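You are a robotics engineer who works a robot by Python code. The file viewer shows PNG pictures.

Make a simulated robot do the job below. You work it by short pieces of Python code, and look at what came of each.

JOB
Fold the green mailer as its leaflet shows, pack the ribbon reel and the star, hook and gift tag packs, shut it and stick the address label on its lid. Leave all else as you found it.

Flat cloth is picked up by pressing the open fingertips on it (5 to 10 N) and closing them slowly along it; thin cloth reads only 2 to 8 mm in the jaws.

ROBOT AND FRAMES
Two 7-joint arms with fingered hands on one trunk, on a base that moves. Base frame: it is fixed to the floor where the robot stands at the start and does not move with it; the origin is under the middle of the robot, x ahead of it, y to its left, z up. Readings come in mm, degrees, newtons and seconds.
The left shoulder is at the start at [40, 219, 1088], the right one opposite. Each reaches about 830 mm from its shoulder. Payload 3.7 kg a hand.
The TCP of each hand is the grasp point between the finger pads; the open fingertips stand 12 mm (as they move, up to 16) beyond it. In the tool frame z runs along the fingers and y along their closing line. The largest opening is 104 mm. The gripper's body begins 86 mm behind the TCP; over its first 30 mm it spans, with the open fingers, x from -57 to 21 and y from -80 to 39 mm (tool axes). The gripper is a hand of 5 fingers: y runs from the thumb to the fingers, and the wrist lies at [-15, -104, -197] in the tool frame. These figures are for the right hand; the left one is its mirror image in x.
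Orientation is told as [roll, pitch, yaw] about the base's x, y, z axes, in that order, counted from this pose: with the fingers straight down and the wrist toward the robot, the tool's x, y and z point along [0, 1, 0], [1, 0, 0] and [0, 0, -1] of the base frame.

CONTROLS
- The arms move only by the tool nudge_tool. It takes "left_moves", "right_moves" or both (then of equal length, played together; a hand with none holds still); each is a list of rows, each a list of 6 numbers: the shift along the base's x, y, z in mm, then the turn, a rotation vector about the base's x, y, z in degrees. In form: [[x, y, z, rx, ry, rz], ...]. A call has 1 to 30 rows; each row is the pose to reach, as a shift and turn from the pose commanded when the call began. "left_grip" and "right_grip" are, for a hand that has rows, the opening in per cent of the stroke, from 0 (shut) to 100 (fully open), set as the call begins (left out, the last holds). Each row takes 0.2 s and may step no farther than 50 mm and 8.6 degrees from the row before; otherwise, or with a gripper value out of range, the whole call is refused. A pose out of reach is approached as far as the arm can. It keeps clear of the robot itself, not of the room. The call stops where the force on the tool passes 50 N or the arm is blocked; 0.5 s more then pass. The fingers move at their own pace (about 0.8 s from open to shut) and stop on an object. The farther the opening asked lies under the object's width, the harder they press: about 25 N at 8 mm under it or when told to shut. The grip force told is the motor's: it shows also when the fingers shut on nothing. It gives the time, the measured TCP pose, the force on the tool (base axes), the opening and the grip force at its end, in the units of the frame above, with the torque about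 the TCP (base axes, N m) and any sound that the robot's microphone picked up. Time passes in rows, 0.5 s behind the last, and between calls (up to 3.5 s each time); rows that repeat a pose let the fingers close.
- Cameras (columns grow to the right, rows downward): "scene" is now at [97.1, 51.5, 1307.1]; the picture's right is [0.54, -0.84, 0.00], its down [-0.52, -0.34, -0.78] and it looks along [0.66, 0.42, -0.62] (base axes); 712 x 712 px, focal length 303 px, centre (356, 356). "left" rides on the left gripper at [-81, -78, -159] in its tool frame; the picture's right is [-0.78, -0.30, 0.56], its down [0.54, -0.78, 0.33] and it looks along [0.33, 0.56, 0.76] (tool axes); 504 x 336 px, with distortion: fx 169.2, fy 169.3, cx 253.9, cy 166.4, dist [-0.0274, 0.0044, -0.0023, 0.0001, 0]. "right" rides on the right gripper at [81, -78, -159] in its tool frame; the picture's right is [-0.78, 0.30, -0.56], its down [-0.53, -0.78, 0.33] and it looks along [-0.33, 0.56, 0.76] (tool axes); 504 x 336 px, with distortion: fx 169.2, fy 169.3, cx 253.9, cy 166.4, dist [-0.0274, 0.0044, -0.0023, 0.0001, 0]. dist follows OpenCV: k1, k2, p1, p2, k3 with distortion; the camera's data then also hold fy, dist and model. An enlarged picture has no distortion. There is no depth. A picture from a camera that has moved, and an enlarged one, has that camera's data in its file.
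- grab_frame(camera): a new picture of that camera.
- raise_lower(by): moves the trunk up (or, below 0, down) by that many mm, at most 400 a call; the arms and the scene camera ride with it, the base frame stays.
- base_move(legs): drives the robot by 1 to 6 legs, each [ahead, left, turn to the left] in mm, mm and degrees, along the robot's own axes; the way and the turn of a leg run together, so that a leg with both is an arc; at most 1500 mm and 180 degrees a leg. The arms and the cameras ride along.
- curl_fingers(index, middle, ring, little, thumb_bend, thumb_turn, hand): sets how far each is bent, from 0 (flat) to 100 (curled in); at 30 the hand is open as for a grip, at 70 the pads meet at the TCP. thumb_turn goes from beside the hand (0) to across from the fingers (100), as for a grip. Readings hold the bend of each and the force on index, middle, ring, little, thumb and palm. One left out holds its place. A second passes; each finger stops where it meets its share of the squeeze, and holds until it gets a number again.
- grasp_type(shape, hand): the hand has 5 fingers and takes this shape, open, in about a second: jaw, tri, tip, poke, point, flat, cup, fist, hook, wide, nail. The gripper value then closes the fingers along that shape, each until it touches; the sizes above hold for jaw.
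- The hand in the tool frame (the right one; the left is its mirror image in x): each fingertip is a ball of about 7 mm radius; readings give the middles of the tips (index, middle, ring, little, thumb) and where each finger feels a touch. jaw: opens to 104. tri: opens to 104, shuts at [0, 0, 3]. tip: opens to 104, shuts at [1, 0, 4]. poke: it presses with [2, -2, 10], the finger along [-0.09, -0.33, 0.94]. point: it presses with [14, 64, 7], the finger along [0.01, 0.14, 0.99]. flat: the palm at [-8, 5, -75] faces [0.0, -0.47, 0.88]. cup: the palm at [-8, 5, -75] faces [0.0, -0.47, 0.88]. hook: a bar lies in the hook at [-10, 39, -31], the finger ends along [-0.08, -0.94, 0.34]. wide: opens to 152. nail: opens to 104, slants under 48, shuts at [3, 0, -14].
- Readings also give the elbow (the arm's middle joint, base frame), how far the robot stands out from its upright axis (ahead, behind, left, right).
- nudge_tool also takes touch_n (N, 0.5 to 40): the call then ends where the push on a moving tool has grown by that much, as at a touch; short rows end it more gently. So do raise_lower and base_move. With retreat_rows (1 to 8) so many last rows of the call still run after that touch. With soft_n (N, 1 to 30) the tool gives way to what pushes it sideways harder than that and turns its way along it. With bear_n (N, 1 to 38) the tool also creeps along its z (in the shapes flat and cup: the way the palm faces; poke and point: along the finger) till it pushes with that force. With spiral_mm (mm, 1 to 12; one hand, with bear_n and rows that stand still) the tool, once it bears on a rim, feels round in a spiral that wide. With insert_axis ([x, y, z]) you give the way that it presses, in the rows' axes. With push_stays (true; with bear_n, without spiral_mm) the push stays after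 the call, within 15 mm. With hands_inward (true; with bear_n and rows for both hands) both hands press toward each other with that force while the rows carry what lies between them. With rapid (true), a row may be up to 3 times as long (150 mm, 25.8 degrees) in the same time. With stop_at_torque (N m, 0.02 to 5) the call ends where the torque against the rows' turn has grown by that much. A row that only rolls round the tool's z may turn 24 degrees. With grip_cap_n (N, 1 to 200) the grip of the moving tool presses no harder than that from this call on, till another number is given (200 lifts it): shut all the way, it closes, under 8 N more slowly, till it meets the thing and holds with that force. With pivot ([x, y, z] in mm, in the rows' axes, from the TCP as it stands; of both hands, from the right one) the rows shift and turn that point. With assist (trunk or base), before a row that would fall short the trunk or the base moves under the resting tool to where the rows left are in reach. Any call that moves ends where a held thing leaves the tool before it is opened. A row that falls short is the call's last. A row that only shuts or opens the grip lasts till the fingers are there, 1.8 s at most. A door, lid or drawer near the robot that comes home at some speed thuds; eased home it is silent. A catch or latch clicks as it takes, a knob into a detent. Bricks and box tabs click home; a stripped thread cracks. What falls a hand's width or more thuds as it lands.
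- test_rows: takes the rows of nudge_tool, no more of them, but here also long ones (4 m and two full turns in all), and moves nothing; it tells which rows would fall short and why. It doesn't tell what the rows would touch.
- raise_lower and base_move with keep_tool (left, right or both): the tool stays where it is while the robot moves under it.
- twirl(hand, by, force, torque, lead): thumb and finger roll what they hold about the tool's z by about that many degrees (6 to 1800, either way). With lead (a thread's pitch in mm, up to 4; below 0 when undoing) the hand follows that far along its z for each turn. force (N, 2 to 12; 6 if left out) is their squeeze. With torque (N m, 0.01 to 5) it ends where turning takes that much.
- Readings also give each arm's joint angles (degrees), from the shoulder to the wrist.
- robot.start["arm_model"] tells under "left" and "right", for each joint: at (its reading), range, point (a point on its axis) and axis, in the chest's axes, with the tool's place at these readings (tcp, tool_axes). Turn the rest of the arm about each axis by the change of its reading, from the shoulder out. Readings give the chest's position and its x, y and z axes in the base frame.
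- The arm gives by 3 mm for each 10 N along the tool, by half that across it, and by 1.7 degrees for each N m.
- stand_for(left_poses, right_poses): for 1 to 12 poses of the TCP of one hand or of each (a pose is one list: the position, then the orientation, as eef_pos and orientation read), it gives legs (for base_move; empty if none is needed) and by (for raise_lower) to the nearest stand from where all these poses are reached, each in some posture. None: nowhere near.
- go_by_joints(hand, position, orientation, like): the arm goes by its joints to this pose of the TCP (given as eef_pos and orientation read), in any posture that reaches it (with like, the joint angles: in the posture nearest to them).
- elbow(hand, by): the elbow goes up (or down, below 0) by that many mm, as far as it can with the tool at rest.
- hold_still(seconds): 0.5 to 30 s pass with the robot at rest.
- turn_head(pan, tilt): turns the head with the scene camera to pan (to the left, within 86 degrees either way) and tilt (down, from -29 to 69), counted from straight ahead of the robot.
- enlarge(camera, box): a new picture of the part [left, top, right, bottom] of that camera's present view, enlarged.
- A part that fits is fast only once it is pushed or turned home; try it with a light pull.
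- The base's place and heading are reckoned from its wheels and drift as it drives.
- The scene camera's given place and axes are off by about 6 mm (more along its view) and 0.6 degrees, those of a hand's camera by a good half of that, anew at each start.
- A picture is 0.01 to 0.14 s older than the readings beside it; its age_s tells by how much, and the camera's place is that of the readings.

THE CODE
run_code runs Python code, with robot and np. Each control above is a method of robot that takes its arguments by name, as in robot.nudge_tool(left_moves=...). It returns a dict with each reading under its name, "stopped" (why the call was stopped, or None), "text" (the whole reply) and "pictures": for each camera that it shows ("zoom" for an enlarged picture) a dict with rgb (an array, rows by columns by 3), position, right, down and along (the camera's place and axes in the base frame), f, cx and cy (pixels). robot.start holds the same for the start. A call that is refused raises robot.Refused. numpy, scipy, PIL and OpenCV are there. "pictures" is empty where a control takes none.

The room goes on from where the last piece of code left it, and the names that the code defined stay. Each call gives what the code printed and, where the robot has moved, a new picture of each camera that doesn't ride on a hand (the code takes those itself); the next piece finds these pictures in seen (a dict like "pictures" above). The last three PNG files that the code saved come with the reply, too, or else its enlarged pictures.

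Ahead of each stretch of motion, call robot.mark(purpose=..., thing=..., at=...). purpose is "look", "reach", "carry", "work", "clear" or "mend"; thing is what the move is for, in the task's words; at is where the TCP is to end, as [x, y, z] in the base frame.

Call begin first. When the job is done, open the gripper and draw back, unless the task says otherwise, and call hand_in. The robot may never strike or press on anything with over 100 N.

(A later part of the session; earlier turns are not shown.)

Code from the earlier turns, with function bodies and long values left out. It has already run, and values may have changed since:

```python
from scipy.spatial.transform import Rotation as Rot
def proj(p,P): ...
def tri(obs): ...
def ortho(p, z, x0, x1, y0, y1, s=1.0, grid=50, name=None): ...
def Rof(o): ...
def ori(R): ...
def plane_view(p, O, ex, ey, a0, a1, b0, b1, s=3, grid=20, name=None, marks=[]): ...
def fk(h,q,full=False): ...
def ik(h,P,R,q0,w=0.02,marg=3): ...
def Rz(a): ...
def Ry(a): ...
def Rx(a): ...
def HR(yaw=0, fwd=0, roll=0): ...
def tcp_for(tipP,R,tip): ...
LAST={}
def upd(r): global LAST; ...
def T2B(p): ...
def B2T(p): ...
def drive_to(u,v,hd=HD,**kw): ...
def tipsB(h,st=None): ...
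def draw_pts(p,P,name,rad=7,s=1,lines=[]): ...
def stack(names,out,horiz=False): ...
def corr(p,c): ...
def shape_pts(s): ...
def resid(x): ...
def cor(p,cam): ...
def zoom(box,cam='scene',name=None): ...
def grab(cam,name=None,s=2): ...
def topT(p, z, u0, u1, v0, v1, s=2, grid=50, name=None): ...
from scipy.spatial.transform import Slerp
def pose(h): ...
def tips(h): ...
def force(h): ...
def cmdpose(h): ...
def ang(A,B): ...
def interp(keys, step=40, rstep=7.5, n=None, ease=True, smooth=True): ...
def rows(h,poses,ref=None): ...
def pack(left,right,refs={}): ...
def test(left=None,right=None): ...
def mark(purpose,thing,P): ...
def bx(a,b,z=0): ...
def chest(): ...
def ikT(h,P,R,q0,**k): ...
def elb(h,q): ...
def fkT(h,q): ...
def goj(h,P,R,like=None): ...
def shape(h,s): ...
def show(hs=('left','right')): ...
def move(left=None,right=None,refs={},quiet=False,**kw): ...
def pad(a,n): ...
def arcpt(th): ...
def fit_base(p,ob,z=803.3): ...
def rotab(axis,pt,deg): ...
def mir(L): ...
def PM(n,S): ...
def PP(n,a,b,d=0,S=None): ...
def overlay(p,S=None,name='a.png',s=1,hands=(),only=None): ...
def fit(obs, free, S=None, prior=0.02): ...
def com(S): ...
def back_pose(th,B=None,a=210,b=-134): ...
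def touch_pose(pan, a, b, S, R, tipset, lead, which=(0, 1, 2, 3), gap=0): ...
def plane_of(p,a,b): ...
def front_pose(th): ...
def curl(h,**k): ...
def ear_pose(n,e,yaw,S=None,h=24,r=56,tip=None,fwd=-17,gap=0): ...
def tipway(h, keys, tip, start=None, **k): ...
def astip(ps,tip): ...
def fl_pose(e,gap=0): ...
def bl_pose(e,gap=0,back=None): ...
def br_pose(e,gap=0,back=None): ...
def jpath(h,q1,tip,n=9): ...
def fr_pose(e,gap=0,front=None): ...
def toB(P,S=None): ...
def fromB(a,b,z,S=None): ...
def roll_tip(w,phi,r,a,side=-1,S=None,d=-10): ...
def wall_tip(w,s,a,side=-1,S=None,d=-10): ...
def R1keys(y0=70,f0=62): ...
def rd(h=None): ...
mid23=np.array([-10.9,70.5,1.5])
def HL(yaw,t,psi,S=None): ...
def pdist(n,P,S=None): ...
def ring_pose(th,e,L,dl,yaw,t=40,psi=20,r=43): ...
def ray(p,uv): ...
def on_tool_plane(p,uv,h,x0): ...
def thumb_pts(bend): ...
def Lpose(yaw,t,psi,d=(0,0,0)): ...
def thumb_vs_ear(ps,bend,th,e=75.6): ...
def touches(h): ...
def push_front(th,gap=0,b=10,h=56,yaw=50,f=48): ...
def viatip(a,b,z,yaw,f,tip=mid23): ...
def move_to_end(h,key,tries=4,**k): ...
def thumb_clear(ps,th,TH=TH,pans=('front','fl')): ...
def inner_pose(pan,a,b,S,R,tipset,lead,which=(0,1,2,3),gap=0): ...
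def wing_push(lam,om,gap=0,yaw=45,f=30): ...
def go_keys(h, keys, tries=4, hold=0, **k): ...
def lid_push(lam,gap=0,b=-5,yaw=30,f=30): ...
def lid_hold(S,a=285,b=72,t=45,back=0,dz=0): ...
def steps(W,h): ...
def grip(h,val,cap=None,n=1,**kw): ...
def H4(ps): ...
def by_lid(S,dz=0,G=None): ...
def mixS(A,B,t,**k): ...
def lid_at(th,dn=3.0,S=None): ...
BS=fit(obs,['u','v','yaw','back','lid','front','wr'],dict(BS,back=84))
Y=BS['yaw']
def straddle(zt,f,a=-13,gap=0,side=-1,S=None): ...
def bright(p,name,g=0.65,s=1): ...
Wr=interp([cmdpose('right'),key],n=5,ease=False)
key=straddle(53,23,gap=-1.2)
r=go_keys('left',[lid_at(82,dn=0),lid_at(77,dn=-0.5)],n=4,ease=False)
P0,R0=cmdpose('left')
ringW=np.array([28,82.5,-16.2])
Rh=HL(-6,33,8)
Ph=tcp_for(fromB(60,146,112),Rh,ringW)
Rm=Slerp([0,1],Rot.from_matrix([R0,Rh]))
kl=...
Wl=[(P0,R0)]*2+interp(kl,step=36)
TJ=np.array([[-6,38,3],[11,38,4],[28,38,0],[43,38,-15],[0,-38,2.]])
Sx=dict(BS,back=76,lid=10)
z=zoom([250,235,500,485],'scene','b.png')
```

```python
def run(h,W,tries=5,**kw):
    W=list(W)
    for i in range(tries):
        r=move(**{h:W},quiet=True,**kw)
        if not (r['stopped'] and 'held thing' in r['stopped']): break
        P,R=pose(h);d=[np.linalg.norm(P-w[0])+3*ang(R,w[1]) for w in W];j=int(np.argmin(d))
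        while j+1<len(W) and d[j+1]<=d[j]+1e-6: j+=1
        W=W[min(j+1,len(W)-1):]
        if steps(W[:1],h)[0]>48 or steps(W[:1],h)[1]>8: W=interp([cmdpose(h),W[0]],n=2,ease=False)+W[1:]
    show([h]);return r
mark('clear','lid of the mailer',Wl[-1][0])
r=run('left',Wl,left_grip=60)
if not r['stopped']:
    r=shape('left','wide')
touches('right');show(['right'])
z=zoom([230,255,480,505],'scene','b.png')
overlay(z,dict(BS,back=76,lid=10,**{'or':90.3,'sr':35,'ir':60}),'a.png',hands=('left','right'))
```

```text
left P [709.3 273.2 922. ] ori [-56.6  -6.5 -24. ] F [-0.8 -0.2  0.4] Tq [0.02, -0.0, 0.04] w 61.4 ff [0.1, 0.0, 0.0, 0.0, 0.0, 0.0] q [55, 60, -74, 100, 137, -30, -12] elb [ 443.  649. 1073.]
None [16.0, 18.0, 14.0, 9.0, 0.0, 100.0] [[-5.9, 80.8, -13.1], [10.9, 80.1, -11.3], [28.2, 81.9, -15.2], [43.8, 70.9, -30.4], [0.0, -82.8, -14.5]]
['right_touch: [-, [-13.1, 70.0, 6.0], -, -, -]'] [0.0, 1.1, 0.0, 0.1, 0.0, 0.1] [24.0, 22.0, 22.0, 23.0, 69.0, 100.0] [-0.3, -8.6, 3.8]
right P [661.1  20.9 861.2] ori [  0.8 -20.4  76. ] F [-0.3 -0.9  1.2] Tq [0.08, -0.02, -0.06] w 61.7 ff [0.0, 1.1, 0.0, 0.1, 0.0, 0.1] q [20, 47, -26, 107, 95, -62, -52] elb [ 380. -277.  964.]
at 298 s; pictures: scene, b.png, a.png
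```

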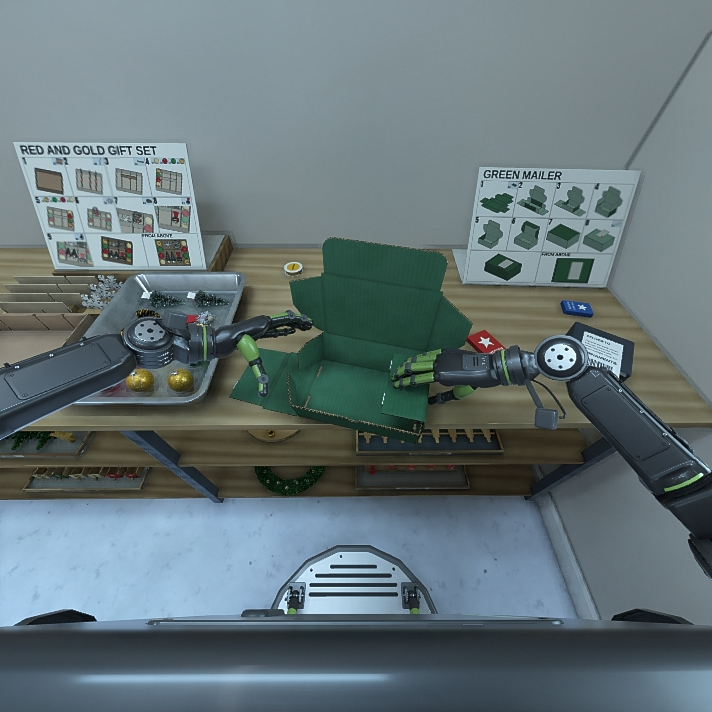

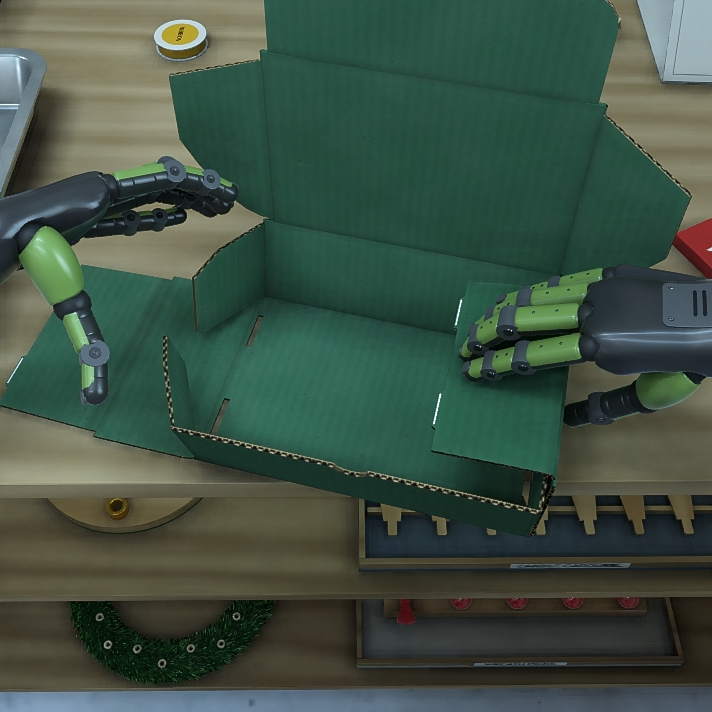

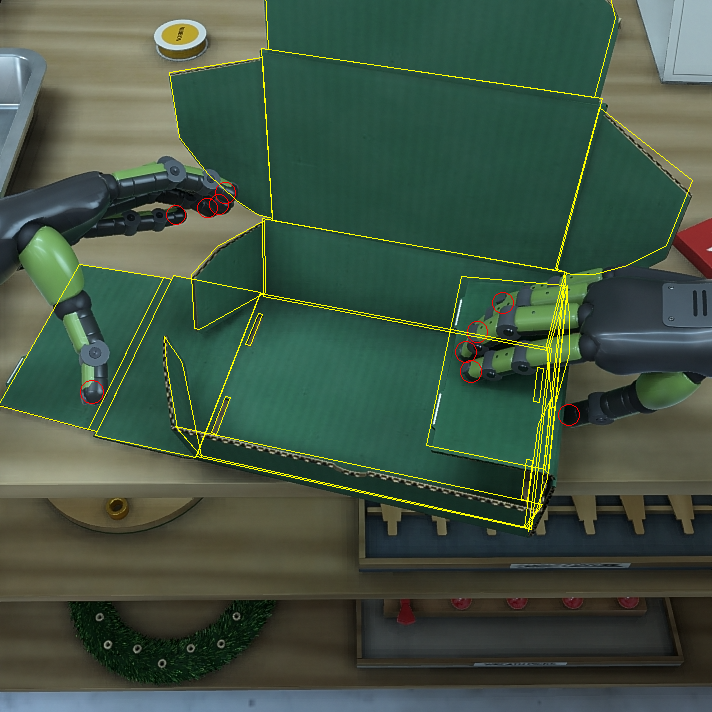

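```python
obs=[(z,'front',-154,117.5,(173,429),-1.5),(z,'front',-154,-117.5,(541,511),-1.5),(z,'lid',305,-109.5,(606,103)),(z,'wl',275,177.5,(169,75)),(z,'wr',275,-177.5,(691,196)),(z,'back',154,117.5,(265,219)),
(z,'ol',-79,198,(94,436)),(z,'base',57,114,(259,317)),(z,'base',-57,114,(215,433)),(z,'bl',136,191,(194,279)),(z,'bl',82.5,189.5,(199,332)),(z,'fl',-136,191,(165,338)),(z,'ir',72,-279.5,(469,282)),(z,'ir',-72,-279.5,(432,450)),(z,'base',-77.5,-120.5,(531,534),-3)]
BS=fit(obs,['u','v','yaw','back','lid','front','wr','bl','fl','or','ir'],dict(BS,back=76,lid=10,**{'or':88,'sr':38,'ir':62}));Y=BS['yaw']
ringW=np.array([28,71.7,-7.])
key=ring_pose(BS['back'],BS['bl'],14,-12,-10,t=30,psi=11,r=41)
W=interp([cmdpose('left'),key],step=12,rstep=3)
mark('reach','back left ear of the mailer',key[0])
r=run('left',W,left_grip=85);print(LAST['left_fingertips'],LAST['left_gripper_width'])
z2=zoom([245,315,345,415],'scene','b.png')
overlay(z2,BS,'a.png',hands=('left',));print([np.round(toB(t)) for t in tips('left')])
```

```text
{'u': 703.2, 'v': 138.2, 'yaw': -14.4, 'back': 76.8, 'lid': 10.3, 'front': 75.4, 'wr': 29.8, 'bl': 61.9, 'fl': 61.6, 'or': 87.3, 'ir': 61.0} res [ 1.   0.2  0.6  0.5 -1.   2.1  0.7  0.5 -1.8 -2.  -0.8  1.3  1.2 -0.3  2.6 -2.  -0.9  1.3 -0.  -0.7  0.3  0.4 -0.3 -1.2 -0.6 -0.8  0.5  0.8 -1.
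  0.9]
left P [710.5 260.3 899.2] ori [-59.8  -9.4 -30.1] F [ 0.8 -1.2  0.5] Tq [0.01, 0.01, 0.0] w 130.1 ff [0.1, 0.0, 0.0, 0.0, 0.1, 0.1] q [49, 53, -68, 90, 143, -40, -25] elb [ 456.  625. 1036.]
[[-5.8, 68.2, -3.7], [10.2, 71.1, -3.9], [27.0, 72.7, -8.1], [44.2, 68.8, -28.6], [-0.5, -69.9, -5.1]] 130.1
[array([ 40., 103., 114.]), array([ 48., 109., 101.]), array([ 54., 120.,  89.]), array([ 58., 146.,  84.]), array([-89., 143.,  87.])]
at 299 s; pictures: scene, b.png, a.png
```

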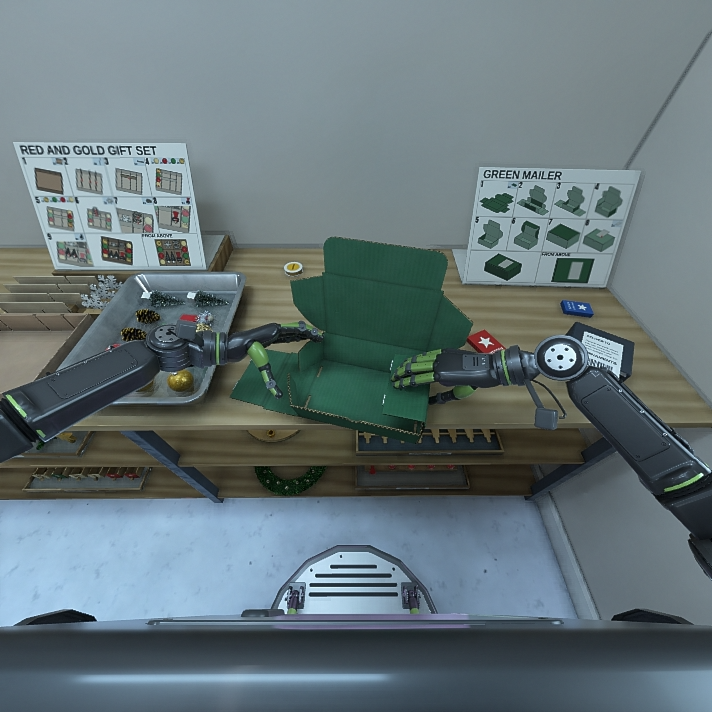

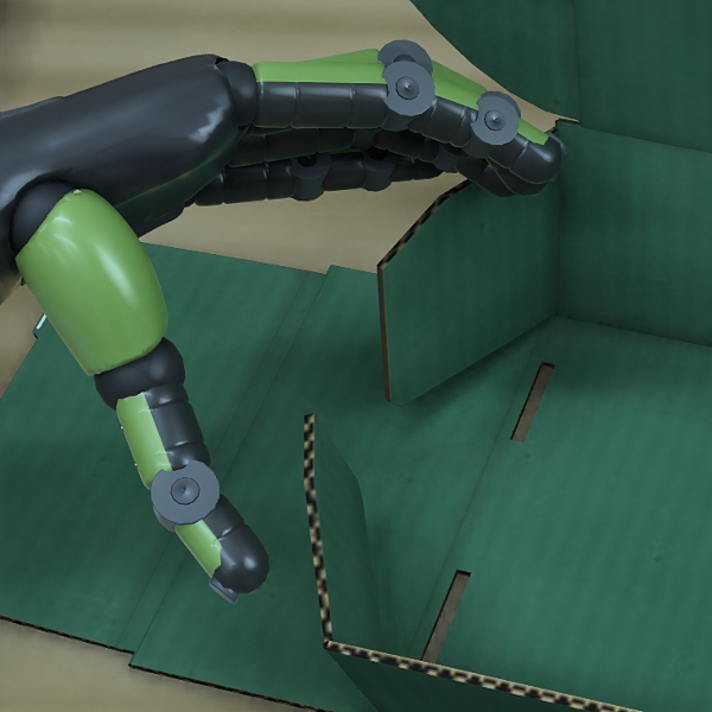

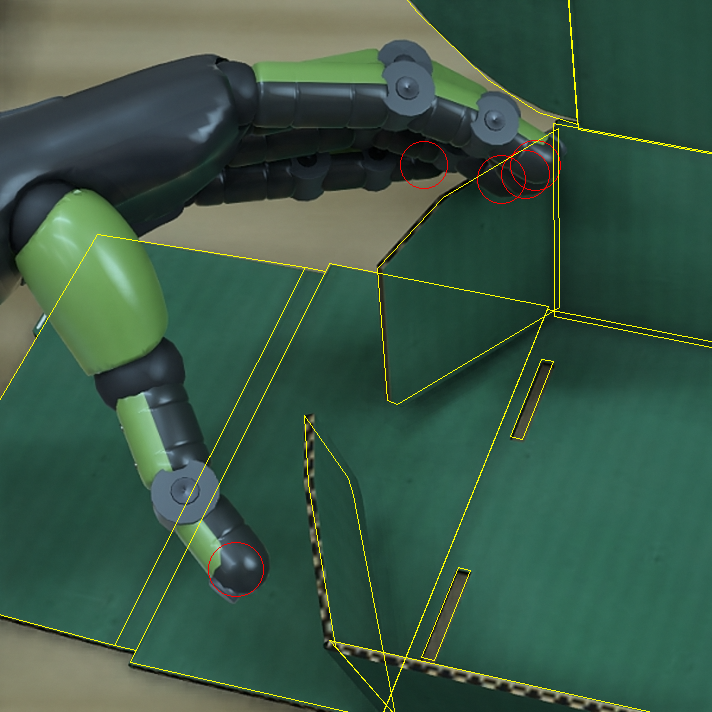

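```python
TLw=np.array(LAST['left_fingertips']);ringW=TLw[2].copy()
TH=[TLw[4]]
for nm,uv,x0 in (('IP',(185,490),-9.5),('MCP',(140,378),0),('base',(48,220),0)):
    q=on_tool_plane(z2,uv,'left',x0)
    if nm=='IP': q=q+[9,0,0]
    TH.append(q)
TH=np.array(TH);print(np.round(TH))
for nm,uv,x0 in (('idx DIP',(494,119),-13),('idx PIP',(406,88),-15)): print(nm,np.round(on_tool_plane(z2,uv,'left',x0)))
def rp(th,e,dl,yaw,psi,t=30,r=41,L=16): return ring_pose(th,e,L,dl,yaw,t=t,psi=psi,r=r)
for k in [(76.8,62,0,-10,12),(82,68,2.5,-10,13),(88,74,2.5,-10,14),(88,74,2.5,-5,14),(88,74,2.5,0,14),(88,74,2.5,3,14),(88,74,2.5,6,13),(88,74,2.5,9,12)]:
    ps=rp(*k);print(k,[round(thumb_clear(ps,th,TH=TH)[0][0],1) for th in (75,80,85,89)],thumb_clear(ps,85,TH=TH)[0][1:],'fl',round(thumb_clear(ps,75,TH=TH)[1][0]),np.round(toB(ps[0]+ps[1]@TH[0])),np.round(ps[0]+ps[1]@[15,-104,-197]))
```

```text
[[ -0. -70.  -5.]
 [ -0. -63. -27.]
 [  0. -44. -54.]
 [  0. -24. -96.]]
idx DIP [-13.  69. -21.]
idx PIP [-15.  60. -45.]
(76.8, 62, 0, -10, 12) [np.float64(18.6), np.float64(17.6), np.float64(17.7), np.float64(18.6)] (np.float64(0.0), [-88.0, 144.0, 71.0]) fl 9 [-88. 144.  71.] [700. 473. 951.]
(82, 68, 2.5, -10, 13) [np.float64(14.9), np.float64(15.6), np.float64(17.6), np.float64(20.0)] (np.float64(0.0), [-96.0, 141.0, 65.0]) fl 11 [-96. 141.  65.] [691. 473. 944.]
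(88, 74, 2.5, -10, 14) [np.float64(14.4), np.float64(17.4), np.float64(21.1), np.float64(24.3)] (np.float64(0.0), [-106.0, 138.0, 59.0]) fl 14 [-106.  138.   59.] [682. 472. 938.]
(88, 74, 2.5, -5, 14) [np.float64(4.6), np.float64(9.3), np.float64(14.2), np.float64(18.1)] (np.float64(0.2), [-104.0, 129.0, 62.0]) fl 4 [-106.  125.   59.] [663. 464. 938.]
(88, 74, 2.5, 0, 14) [np.float64(-2.5), np.float64(2.8), np.float64(8.3), np.float64(12.7)] (np.float64(0.7), [-101.0, 126.0, 68.0]) fl -2 [-106.  113.   59.] [645. 453. 938.]
(88, 74, 2.5, 3, 14) [np.float64(-6.4), np.float64(-0.8), np.float64(4.6), np.float64(8.6)] (np.float64(1.1), [-97.0, 126.0, 73.0]) fl -6 [-105.  105.   59.] [634. 446. 938.]
(88, 74, 2.5, 6, 13) [np.float64(-8.9), np.float64(-4.7), np.float64(0.3), np.float64(4.7)] (np.float64(1.3), [-93.0, 122.0, 79.0]) fl -6 [-104.   96.   61.] [624. 437. 941.]
(88, 74, 2.5, 9, 12) [np.float64(-9.1), np.float64(-4.2), np.float64(-0.2), np.float64(3.4)] (np.float64(1.3), [-93.0, 114.0, 81.0]) fl 0 [-102.   87.   63.] [613. 428. 943.]
at 299 s; pictures: none, as the robot has not moved
```

```python
for r_ in (38,35):
  for k in [(90,75,2.5,-8,15),(90,75,2.5,-3,16),(89,75,2.5,2,17),(88,75,2.5,6,17),(87,75,2.5,8,17),(87,75,2.5,8,20)]:
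    ps=rp(*k,r=r_);print(r_,k,[round(thumb_clear(ps,th,TH=TH)[0][0],1) for th in (75,80,85,89)],thumb_clear(ps,85,TH=TH)[0][1:],np.round(toB(ps[0]+ps[1]@TH[0])),np.round(ps[0]+ps[1]@[15,-104,-197]))
```

```text
38 (90, 75, 2.5, -8, 15) [np.float64(10.3), np.float64(13.8), np.float64(17.9), np.float64(21.3)] (np.float64(0.0), [-106.0, 133.0, 56.0]) [-106.  133.   56.] [675. 469. 934.]
38 (90, 75, 2.5, -3, 16) [np.float64(3.1), np.float64(7.6), np.float64(12.2), np.float64(16.0)] (np.float64(0.4), [-102.0, 129.0, 59.0]) [-106.  121.   53.] [657. 461. 932.]
38 (89, 75, 2.5, 2, 17) [np.float64(-3.9), np.float64(0.9), np.float64(6.0), np.float64(10.1)] (np.float64(0.8), [-98.0, 125.0, 62.0]) [-103.  110.   52.] [642. 451. 930.]
38 (88, 75, 2.5, 6, 17) [np.float64(-9.4), np.float64(-5.2), np.float64(-0.6), np.float64(3.3)] (np.float64(1.2), [-92.0, 123.0, 69.0]) [-101.  100.   52.] [629. 441. 930.]
38 (87, 75, 2.5, 8, 17) [np.float64(-9.4), np.float64(-8.8), np.float64(-4.7), np.float64(-0.6)] (np.float64(1.3), [-89.0, 121.0, 71.0]) [-98.  95.  53.] [624. 435. 931.]
38 (87, 75, 2.5, 8, 20) [np.float64(-9.5), np.float64(-6.7), np.float64(-2.4), np.float64(1.3)] (np.float64(1.2), [-90.0, 122.0, 63.0]) [-98.  99.  46.] [627. 439. 923.]
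35 (90, 75, 2.5, -8, 15) [np.float64(8.1), np.float64(11.3), np.float64(15.1), np.float64(18.4)] (np.float64(0.0), [-103.0, 132.0, 56.0]) [-103.  132.   56.] [678. 467. 934.]
35 (90, 75, 2.5, -3, 16) [np.float64(0.3), np.float64(4.8), np.float64(9.3), np.float64(13.0)] (np.float64(0.3), [-100.0, 126.0, 57.0]) [-103.  121.   53.] [660. 459. 932.]
35 (89, 75, 2.5, 2, 17) [np.float64(-6.8), np.float64(-1.9), np.float64(3.1), np.float64(7.1)] (np.float64(0.7), [-96.0, 122.0, 61.0]) [-100.  109.   52.] [644. 449. 930.]
35 (88, 75, 2.5, 6, 17) [np.float64(-9.3), np.float64(-7.7), np.float64(-3.2), np.float64(0.6)] (np.float64(1.2), [-89.0, 122.0, 69.0]) [-98.  99.  52.] [632. 439. 930.]
35 (87, 75, 2.5, 8, 17) [np.float64(-9.1), np.float64(-9.6), np.float64(-7.2), np.float64(-3.3)] (np.float64(1.3), [-86.0, 120.0, 71.0]) [-95.  94.  53.] [626. 434. 931.]
35 (87, 75, 2.5, 8, 20) [np.float64(-9.2), np.float64(-8.7), np.float64(-5.0), np.float64(-1.4)] (np.float64(1.2), [-88.0, 121.0, 63.0]) [-95.  98.  46.] [629. 438. 923.]
at 299 s; pictures: none, as the robot has not moved
```

```python
ks=[rp(76.8,62,-1,-11,12,r=36),rp(79,64,3,-11,12.5,r=36),rp(84,69,4,-10,14,r=36),rp(89,74,4,-8,15,r=36)]
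W=interp([cmdpose('left')]+ks,step=6,rstep=2.5);print(len(W))
mark('work','back wall of the mailer, by its left ear',W[-1][0])
r=run('left',W);touches('left');touches('right')
z=zoom([230,255,480,505],'scene','b.png')
overlay(z,dict(BS,back=89,bl=72),'a.png',hands=('left','right'))
```

```text
9
left P [698.  252.2 874.1] ori [-58.7 -14.2 -30.5] F [1.2 0.6 7.3] Tq [-0.08, -0.58, -0.04] w 129.2 ff [0.2, 0.0, 6.9, 0.1, 0.0, 0.0] q [40, 51, -61, 90, 142, -39, -33] elb [ 444.  617. 1008.]
['left_touch: [-, -, [32.2, 72.1, -22.8], -, -]'] [0.2, 0.0, 6.9, 0.1, 0.0, 0.0] [23.0, 23.0, 20.0, 13.0, 0.0, 100.0] [0.3, -71.9, -6.0]
['right_touch: [-, [-13.4, 67.4, 7.2], -, -, -]'] [0.0, 1.4, 0.1, 0.0, 0.2, 0.1] [24.0, 23.0, 22.0, 23.0, 69.0, 100.0] [-0.3, -8.6, 3.8]
at 301 s; pictures: scene, b.png, a.png
```

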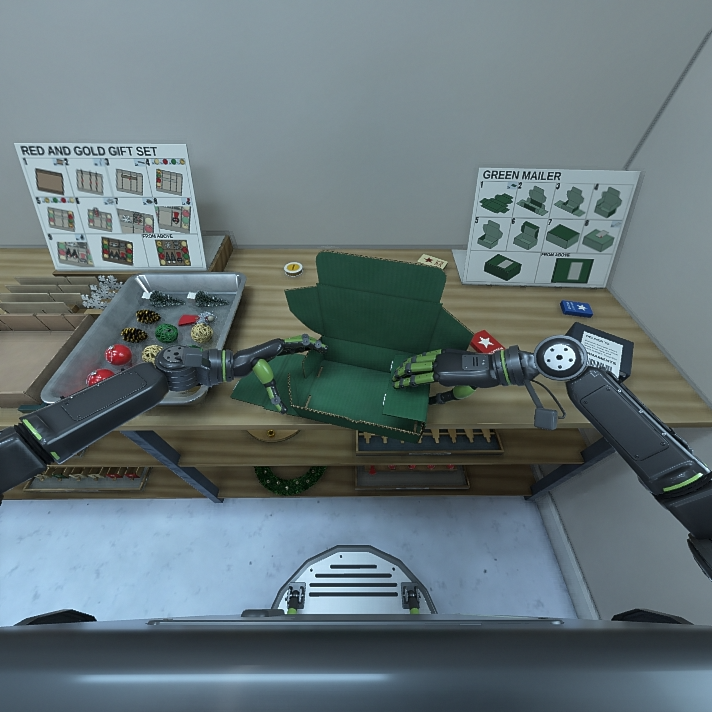

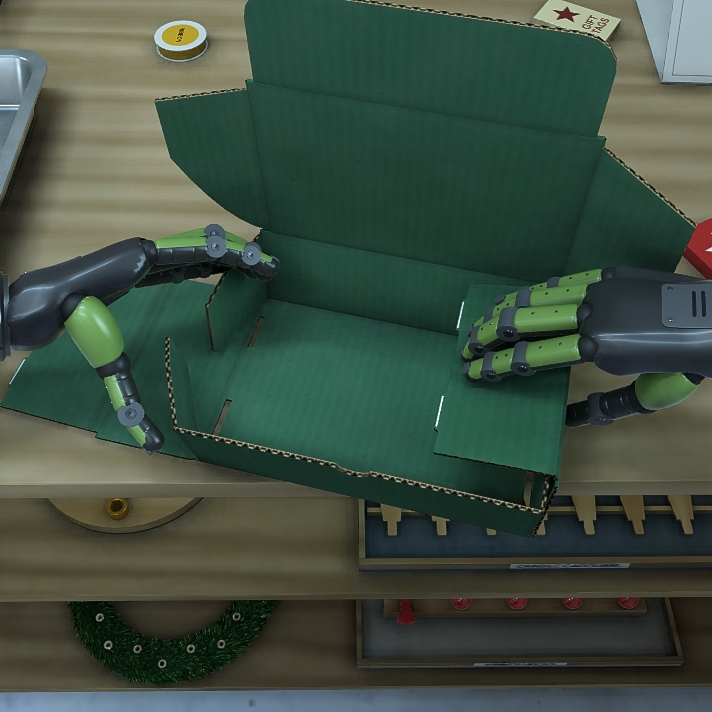

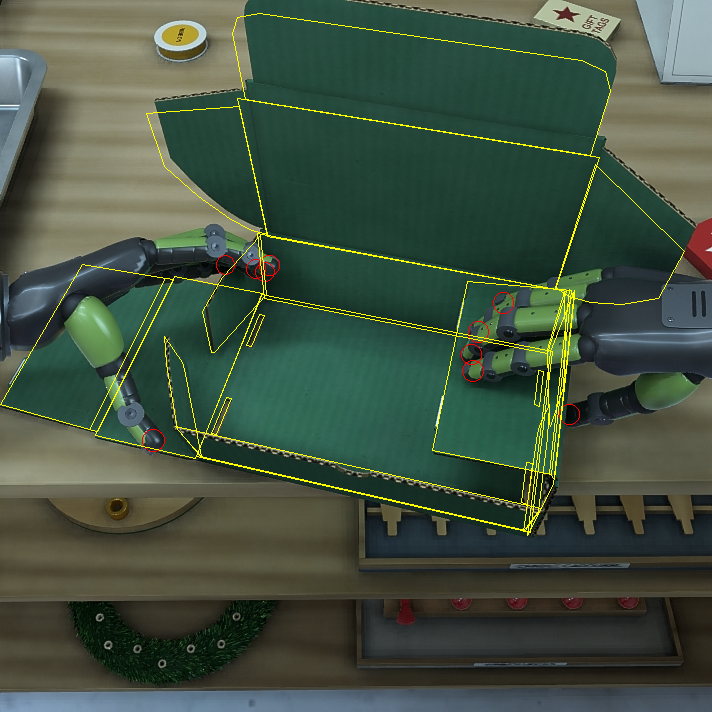

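```python
ks=[rp(89,74,3.5,-3,16,r=36),rp(88.5,74,3,2,17,r=36),rp(88,74,2.5,6.5,17.5,r=36)]
W=interp([cmdpose('left')]+ks,step=6,rstep=2.2);print(len(W))
mark('work','front wall of the mailer',W[-1][0])
r=run('left',W);touches('left');touches('right')
z=zoom([230,255,480,505],'scene','b.png')
overlay(z,dict(BS,back=86,bl=72,front=88),'a.png',hands=('left','right'))
```

```text
8
left P [698.1 238.7 871.5] ori [-58.6 -15.5 -17.3] F [ 0.4 -0.1  8.2] Tq [0.1, -0.69, -0.16] w 129.2 ff [0.1, 0.0, 8.9, 0.1, 1.2, 0.0] q [34, 54, -61, 102, 140, -17, -30] elb [ 415.  627. 1006.]
['left_touch: [-, -, [33.1, 70.6, -21.9], -, [-0.1, -58.5, -22.0]]'] [0.1, 0.0, 8.9, 0.1, 1.2, 0.0] [23.0, 23.0, 23.0, 13.0, 0.0, 100.0] [0.3, -71.9, -6.0]
['right_touch: [-, [-6.6, 69.8, 3.8], -, -, -]'] [0.0, 1.3, 0.0, 0.1, 0.2, 0.0] [24.0, 22.0, 22.0, 23.0, 69.0, 100.0] [-0.3, -8.6, 3.8]
at 303 s; pictures: scene, b.png, a.png
```

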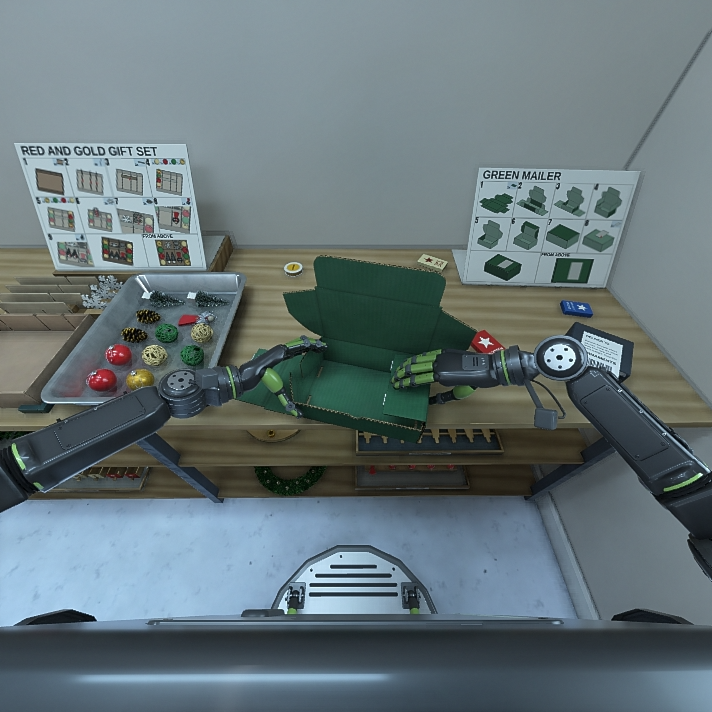

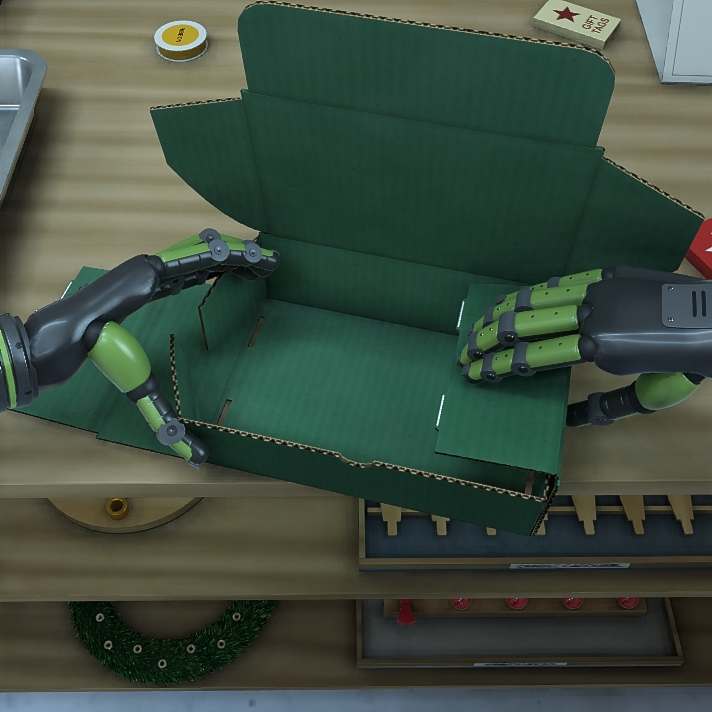

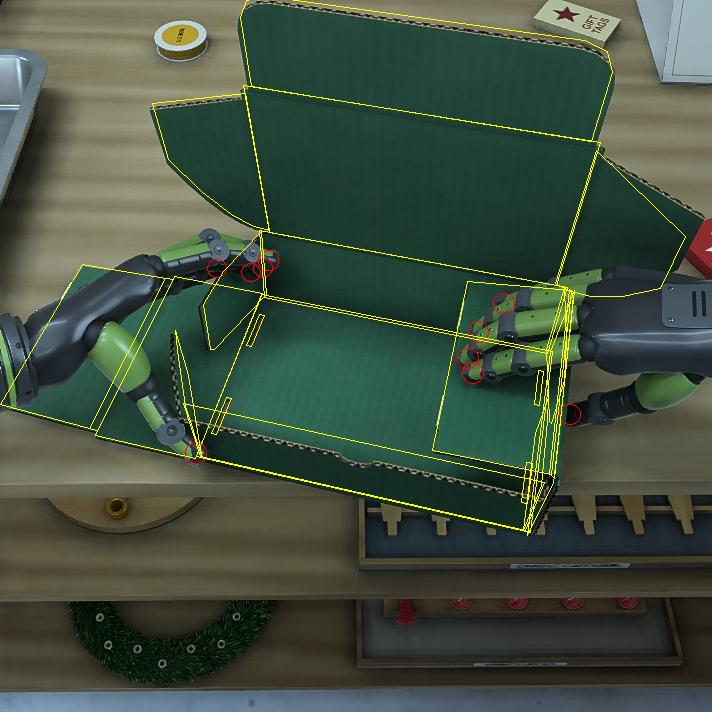

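```python
mark('work','front wall of the mailer',pose('left')[0])
r=grip('left',76,cap=12);print(LAST['left_fingertips']);touches('right')
z=zoom([230,255,480,505],'scene','b.png')
overlay(z,dict(BS,back=87,bl=68,front=88),'a.png',hands=('left','right'))
```

```text
None t 303.9 w 124.6 gf 5.3
left P [698.  238.5 871.6] ori [-58.6 -15.2 -17. ] F [1.3 0.5 7.5] Tq [0.09, -0.6, -0.15] w 124.6 ff [0.0, 0.1, 8.1, 0.1, 1.4, 0.1] q [34, 54, -62, 102, 140, -17, -30] elb [ 417.  628. 1009.]
['left_touch: [-, -, [29.7, 69.4, -20.0], -, [0.8, -57.7, -23.6]]'] [0.0, 0.1, 8.1, 0.1, 1.4, 0.1] [26.0, 26.0, 22.0, 24.0, 0.0, 100.0] [0.3, -69.6, -4.7]
[[-5.4, 67.0, -2.3], [10.7, 66.1, -0.3], [24.3, 70.3, -6.4], [44.1, 61.2, -22.5], [0.3, -69.6, -4.7]]
['right_touch: [-, [-13.0, 66.7, 8.2], -, -, [0.1, -0.4, 5.2]]'] [0.0, 1.2, 0.0, 0.1, 0.4, 0.0] [24.0, 24.0, 22.0, 23.0, 69.0, 100.0] [0.6, -8.6, 2.8]
at 304 s; pictures: scene, b.png, a.png
```

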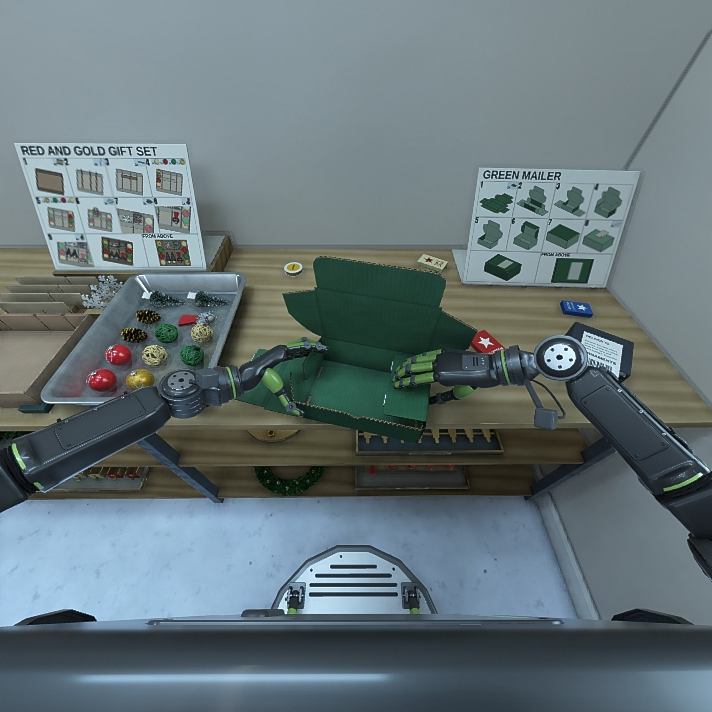

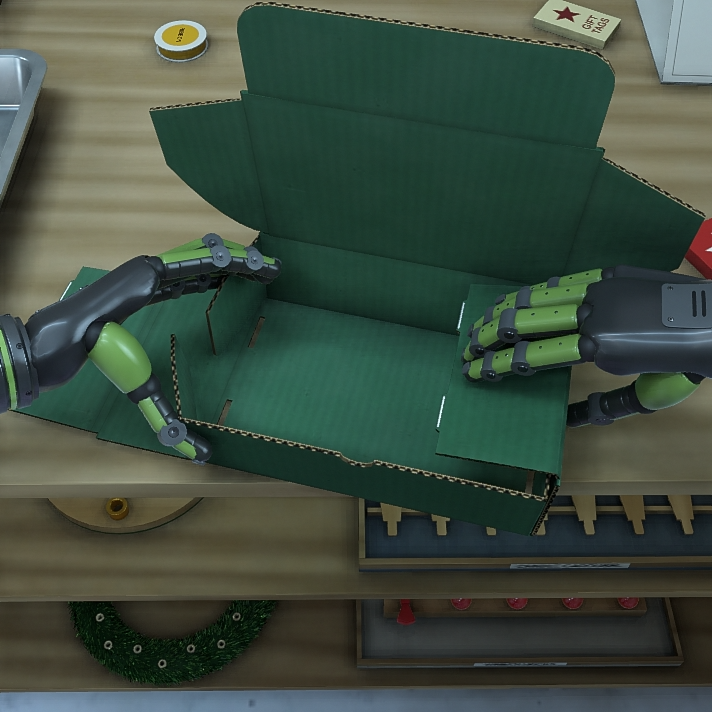

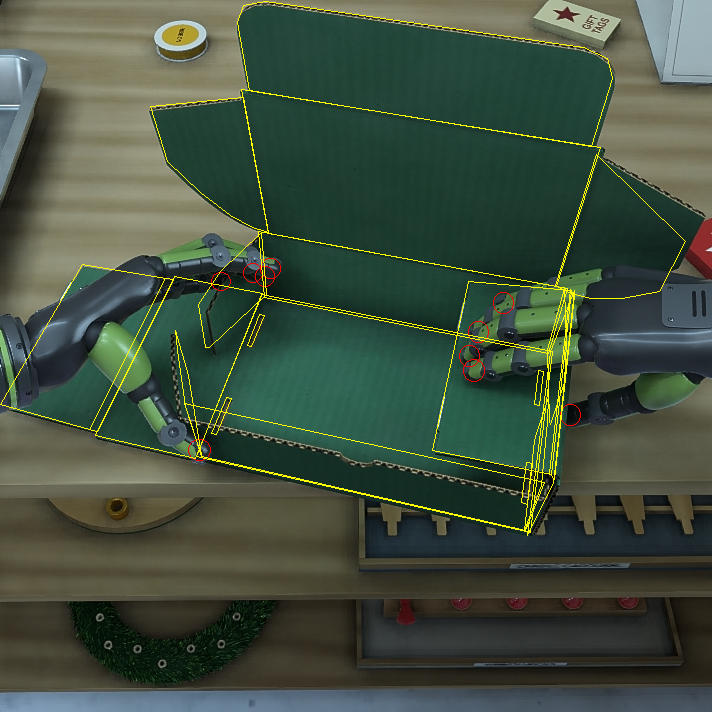

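```python
P0,R0=cmdpose('left')
key=(P0+Rz(Y)@[6.5,-2,1.5],Rz(1.5)@R0)
mark('work','front wall of the mailer',key[0])
r=run('left',interp([(P0,R0),key],n=4,ease=False)+[key]*2);touches('left');touches('right');print(LAST['left_fingertips'])
z=zoom([230,255,480,505],'scene','b.png')
overlay(z,dict(BS,back=87,bl=68,front=88),'a.png',hands=('left','right'))
```

```text
NOTE: ['stopped in row 2 (right hand): the held thing left the tool; the commanded pose is now the measured one']
NOTE: ['stopped in row 4 (right hand): the held thing left the tool; the commanded pose is now the measured one']
left P [701.7 235.1 875.2] ori [-58.7 -15.8 -15.6] F [-0.1 -0.1  6.3] Tq [0.07, -0.47, -0.02] w 113.1 ff [0.0, 0.1, 6.4, 0.6, 0.6, 0.0] q [34, 54, -62, 102, 138, -15, -28] elb [ 417.  626. 1006.]
['left_touch: [-, -, [31.4, 61.3, -16.3], [39.8, 54.5, -13.5], [-2.1, -52.5, -25.3]]'] [0.0, 0.1, 6.4, 0.6, 0.6, 0.0] [30.0, 29.0, 30.0, 32.0, 17.0, 97.0] [-0.1, -64.1, -0.4]
['right_touch: [-, -, -, -, [0.1, -1.0, 4.6]]'] [0.0, 0.0, 0.1, 0.0, 0.9, 0.1] [24.0, 22.0, 22.0, 23.0, 70.0, 100.0] [-0.7, -6.8, 4.0]
[[-6.1, 61.6, 1.8], [11.3, 60.7, 3.1], [24.9, 59.6, -1.1], [42.8, 56.3, -19.4], [-0.1, -64.1, -0.4]]
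at 307 s; pictures: scene, b.png, a.png
```

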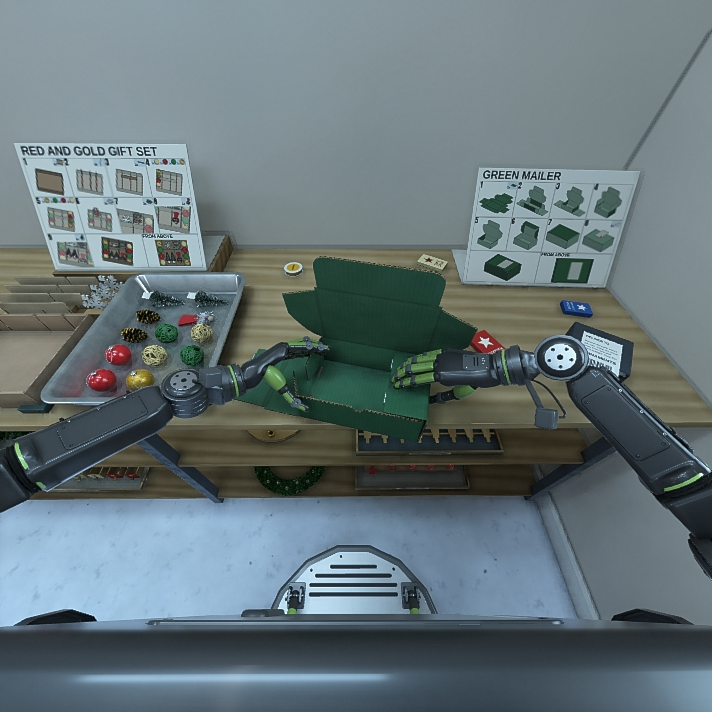

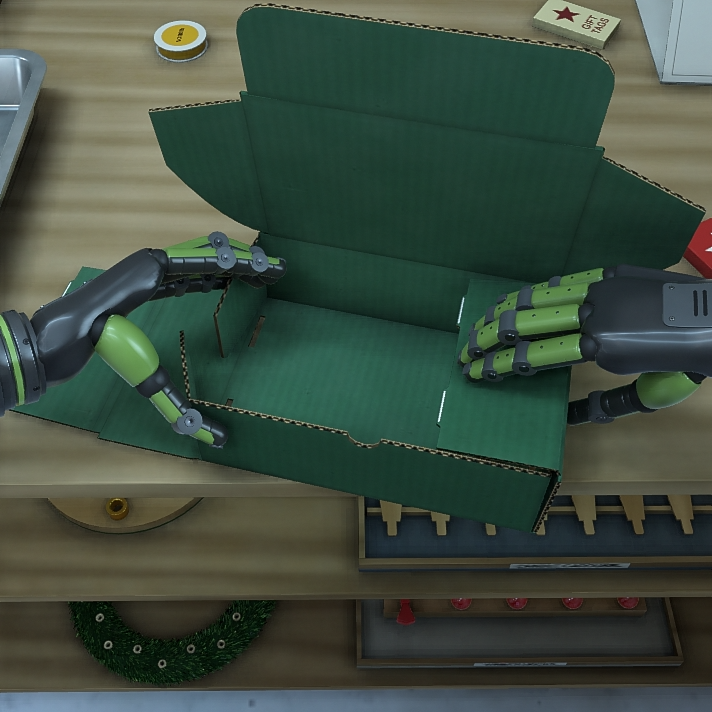

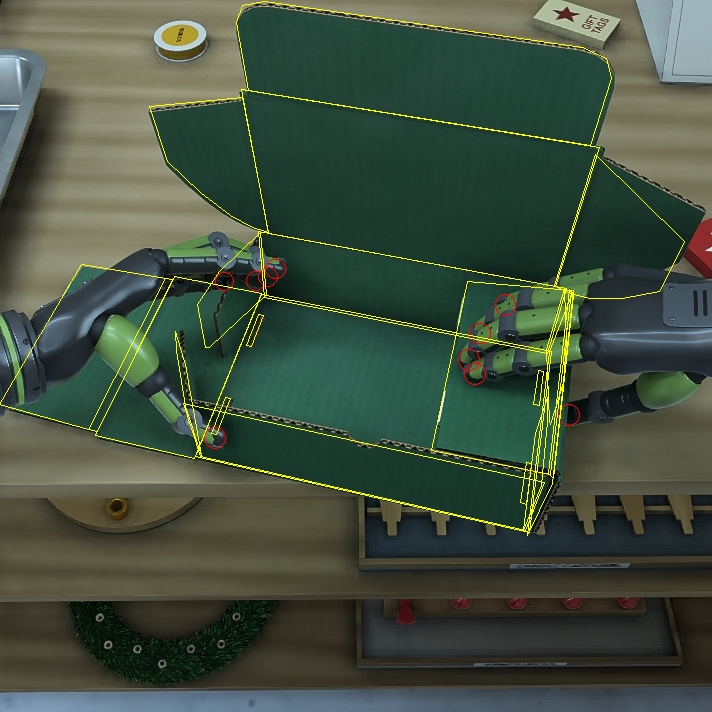

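```python
BS.update(front=90,back=87.5,bl=80,wr=5)
print([np.round(toB(t)) for t in tips('right')])
key=straddle(43,18,gap=-1.5)
mark('work','right inner panel of the mailer',key[0])
r=run('right',interp([cmdpose('right'),key],n=3,ease=False));touches('right')
if not r['stopped'] and force('right')[2]<9:
    r=curl('right',index=45,middle=45,ring=45,little=45);touches('right');print([l for l in r['text'].split('\n') if 'sound' in l.lower() or 'click' in l.lower()])
touches('left');show()
z=zoom([290,305,470,485],'scene','b.png')
overlay(z,dict(BS,**{'or':90,'sr':60,'ir':70}),'a.png',hands=('left','right'));print([np.round(toB(t)) for t in tips('right')])
```

```text
[array([-15., -64.,  82.]), array([ -4., -58.,  82.]), array([ 17., -62.,  85.]), array([ 34., -75., 100.]), array([ -11., -132.,   51.])]
right P [661.5  24.1 854.9] ori [  0.1 -18.4  75.8] F [-0.8 -3.9  3.8] Tq [0.07, -0.04, 0.0] w 62.7 ff [0.0, 1.5, 0.1, 0.1, 3.5, 0.1] q [21, 46, -28, 108, 91, -62, -50] elb [ 387. -278.  962.]
['right_touch: [-, [-13.1, 65.6, 8.5], -, -, [-0.8, -3.9, 6.1]]'] [0.0, 1.5, 0.1, 0.1, 3.5, 0.1] [24.0, 24.0, 22.0, 23.0, 72.0, 100.0] [-1.5, -9.1, 4.4]
None [41.0, 32.0, 42.0, 44.0, 70.0, 100.0] [[7.0, 42.0, 5.4], [-11.7, 56.5, 4.4], [-27.1, 44.1, 0.2], [-42.7, 42.1, -12.6], [-0.2, -7.4, 1.8]] [1.6, 0.0, 0.0, 0.1, 2.5, 0.0]
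['right_touch: [[7.0, 37.5, 8.1], -, -, -, [0.1, -0.9, 3.9]]'] [1.6, 0.0, 0.0, 0.1, 2.5, 0.0] [41.0, 32.0, 42.0, 44.0, 70.0, 100.0] [-0.2, -7.4, 1.8]
[]
['left_touch: [-, -, [30.6, 60.5, -17.3], [41.7, 55.9, -15.2], [-1.9, -48.9, -28.2]]'] [0.0, 0.0, 6.4, 1.1, 1.5, 0.0] [30.0, 29.0, 30.0, 32.0, 38.0, 98.0] [-0.1, -64.1, -0.4]
left P [702.6 234.4 875.3] ori [-58.7 -15.8 -15.6] F [0.2 1.8 6.2] Tq [0.08, -0.47, -0.03] w 111.1 ff [0.0, 0.0, 6.4, 1.1, 1.5, 0.0] q [34, 54, -62, 102, 138, -15, -28] elb [ 417.  626. 1006.]
right P [660.6  24.6 852.6] ori [  0.3 -18.1  75.9] F [-0.4 -0.7  0.3] Tq [0.0, 0.0, -0.02] w 36.2 ff [1.6, 0.0, 0.0, 0.1, 2.5, 0.0] q [21, 46, -28, 108, 91, -62, -50] elb [ 384. -279.  962.]
[array([-20., -79.,  57.]), array([ -2., -65.,  63.]), array([ 14., -78.,  63.]), array([ 30., -84.,  74.]), array([ -13., -127.,   45.])]
at 309 s; pictures: scene, b.png, a.png
```

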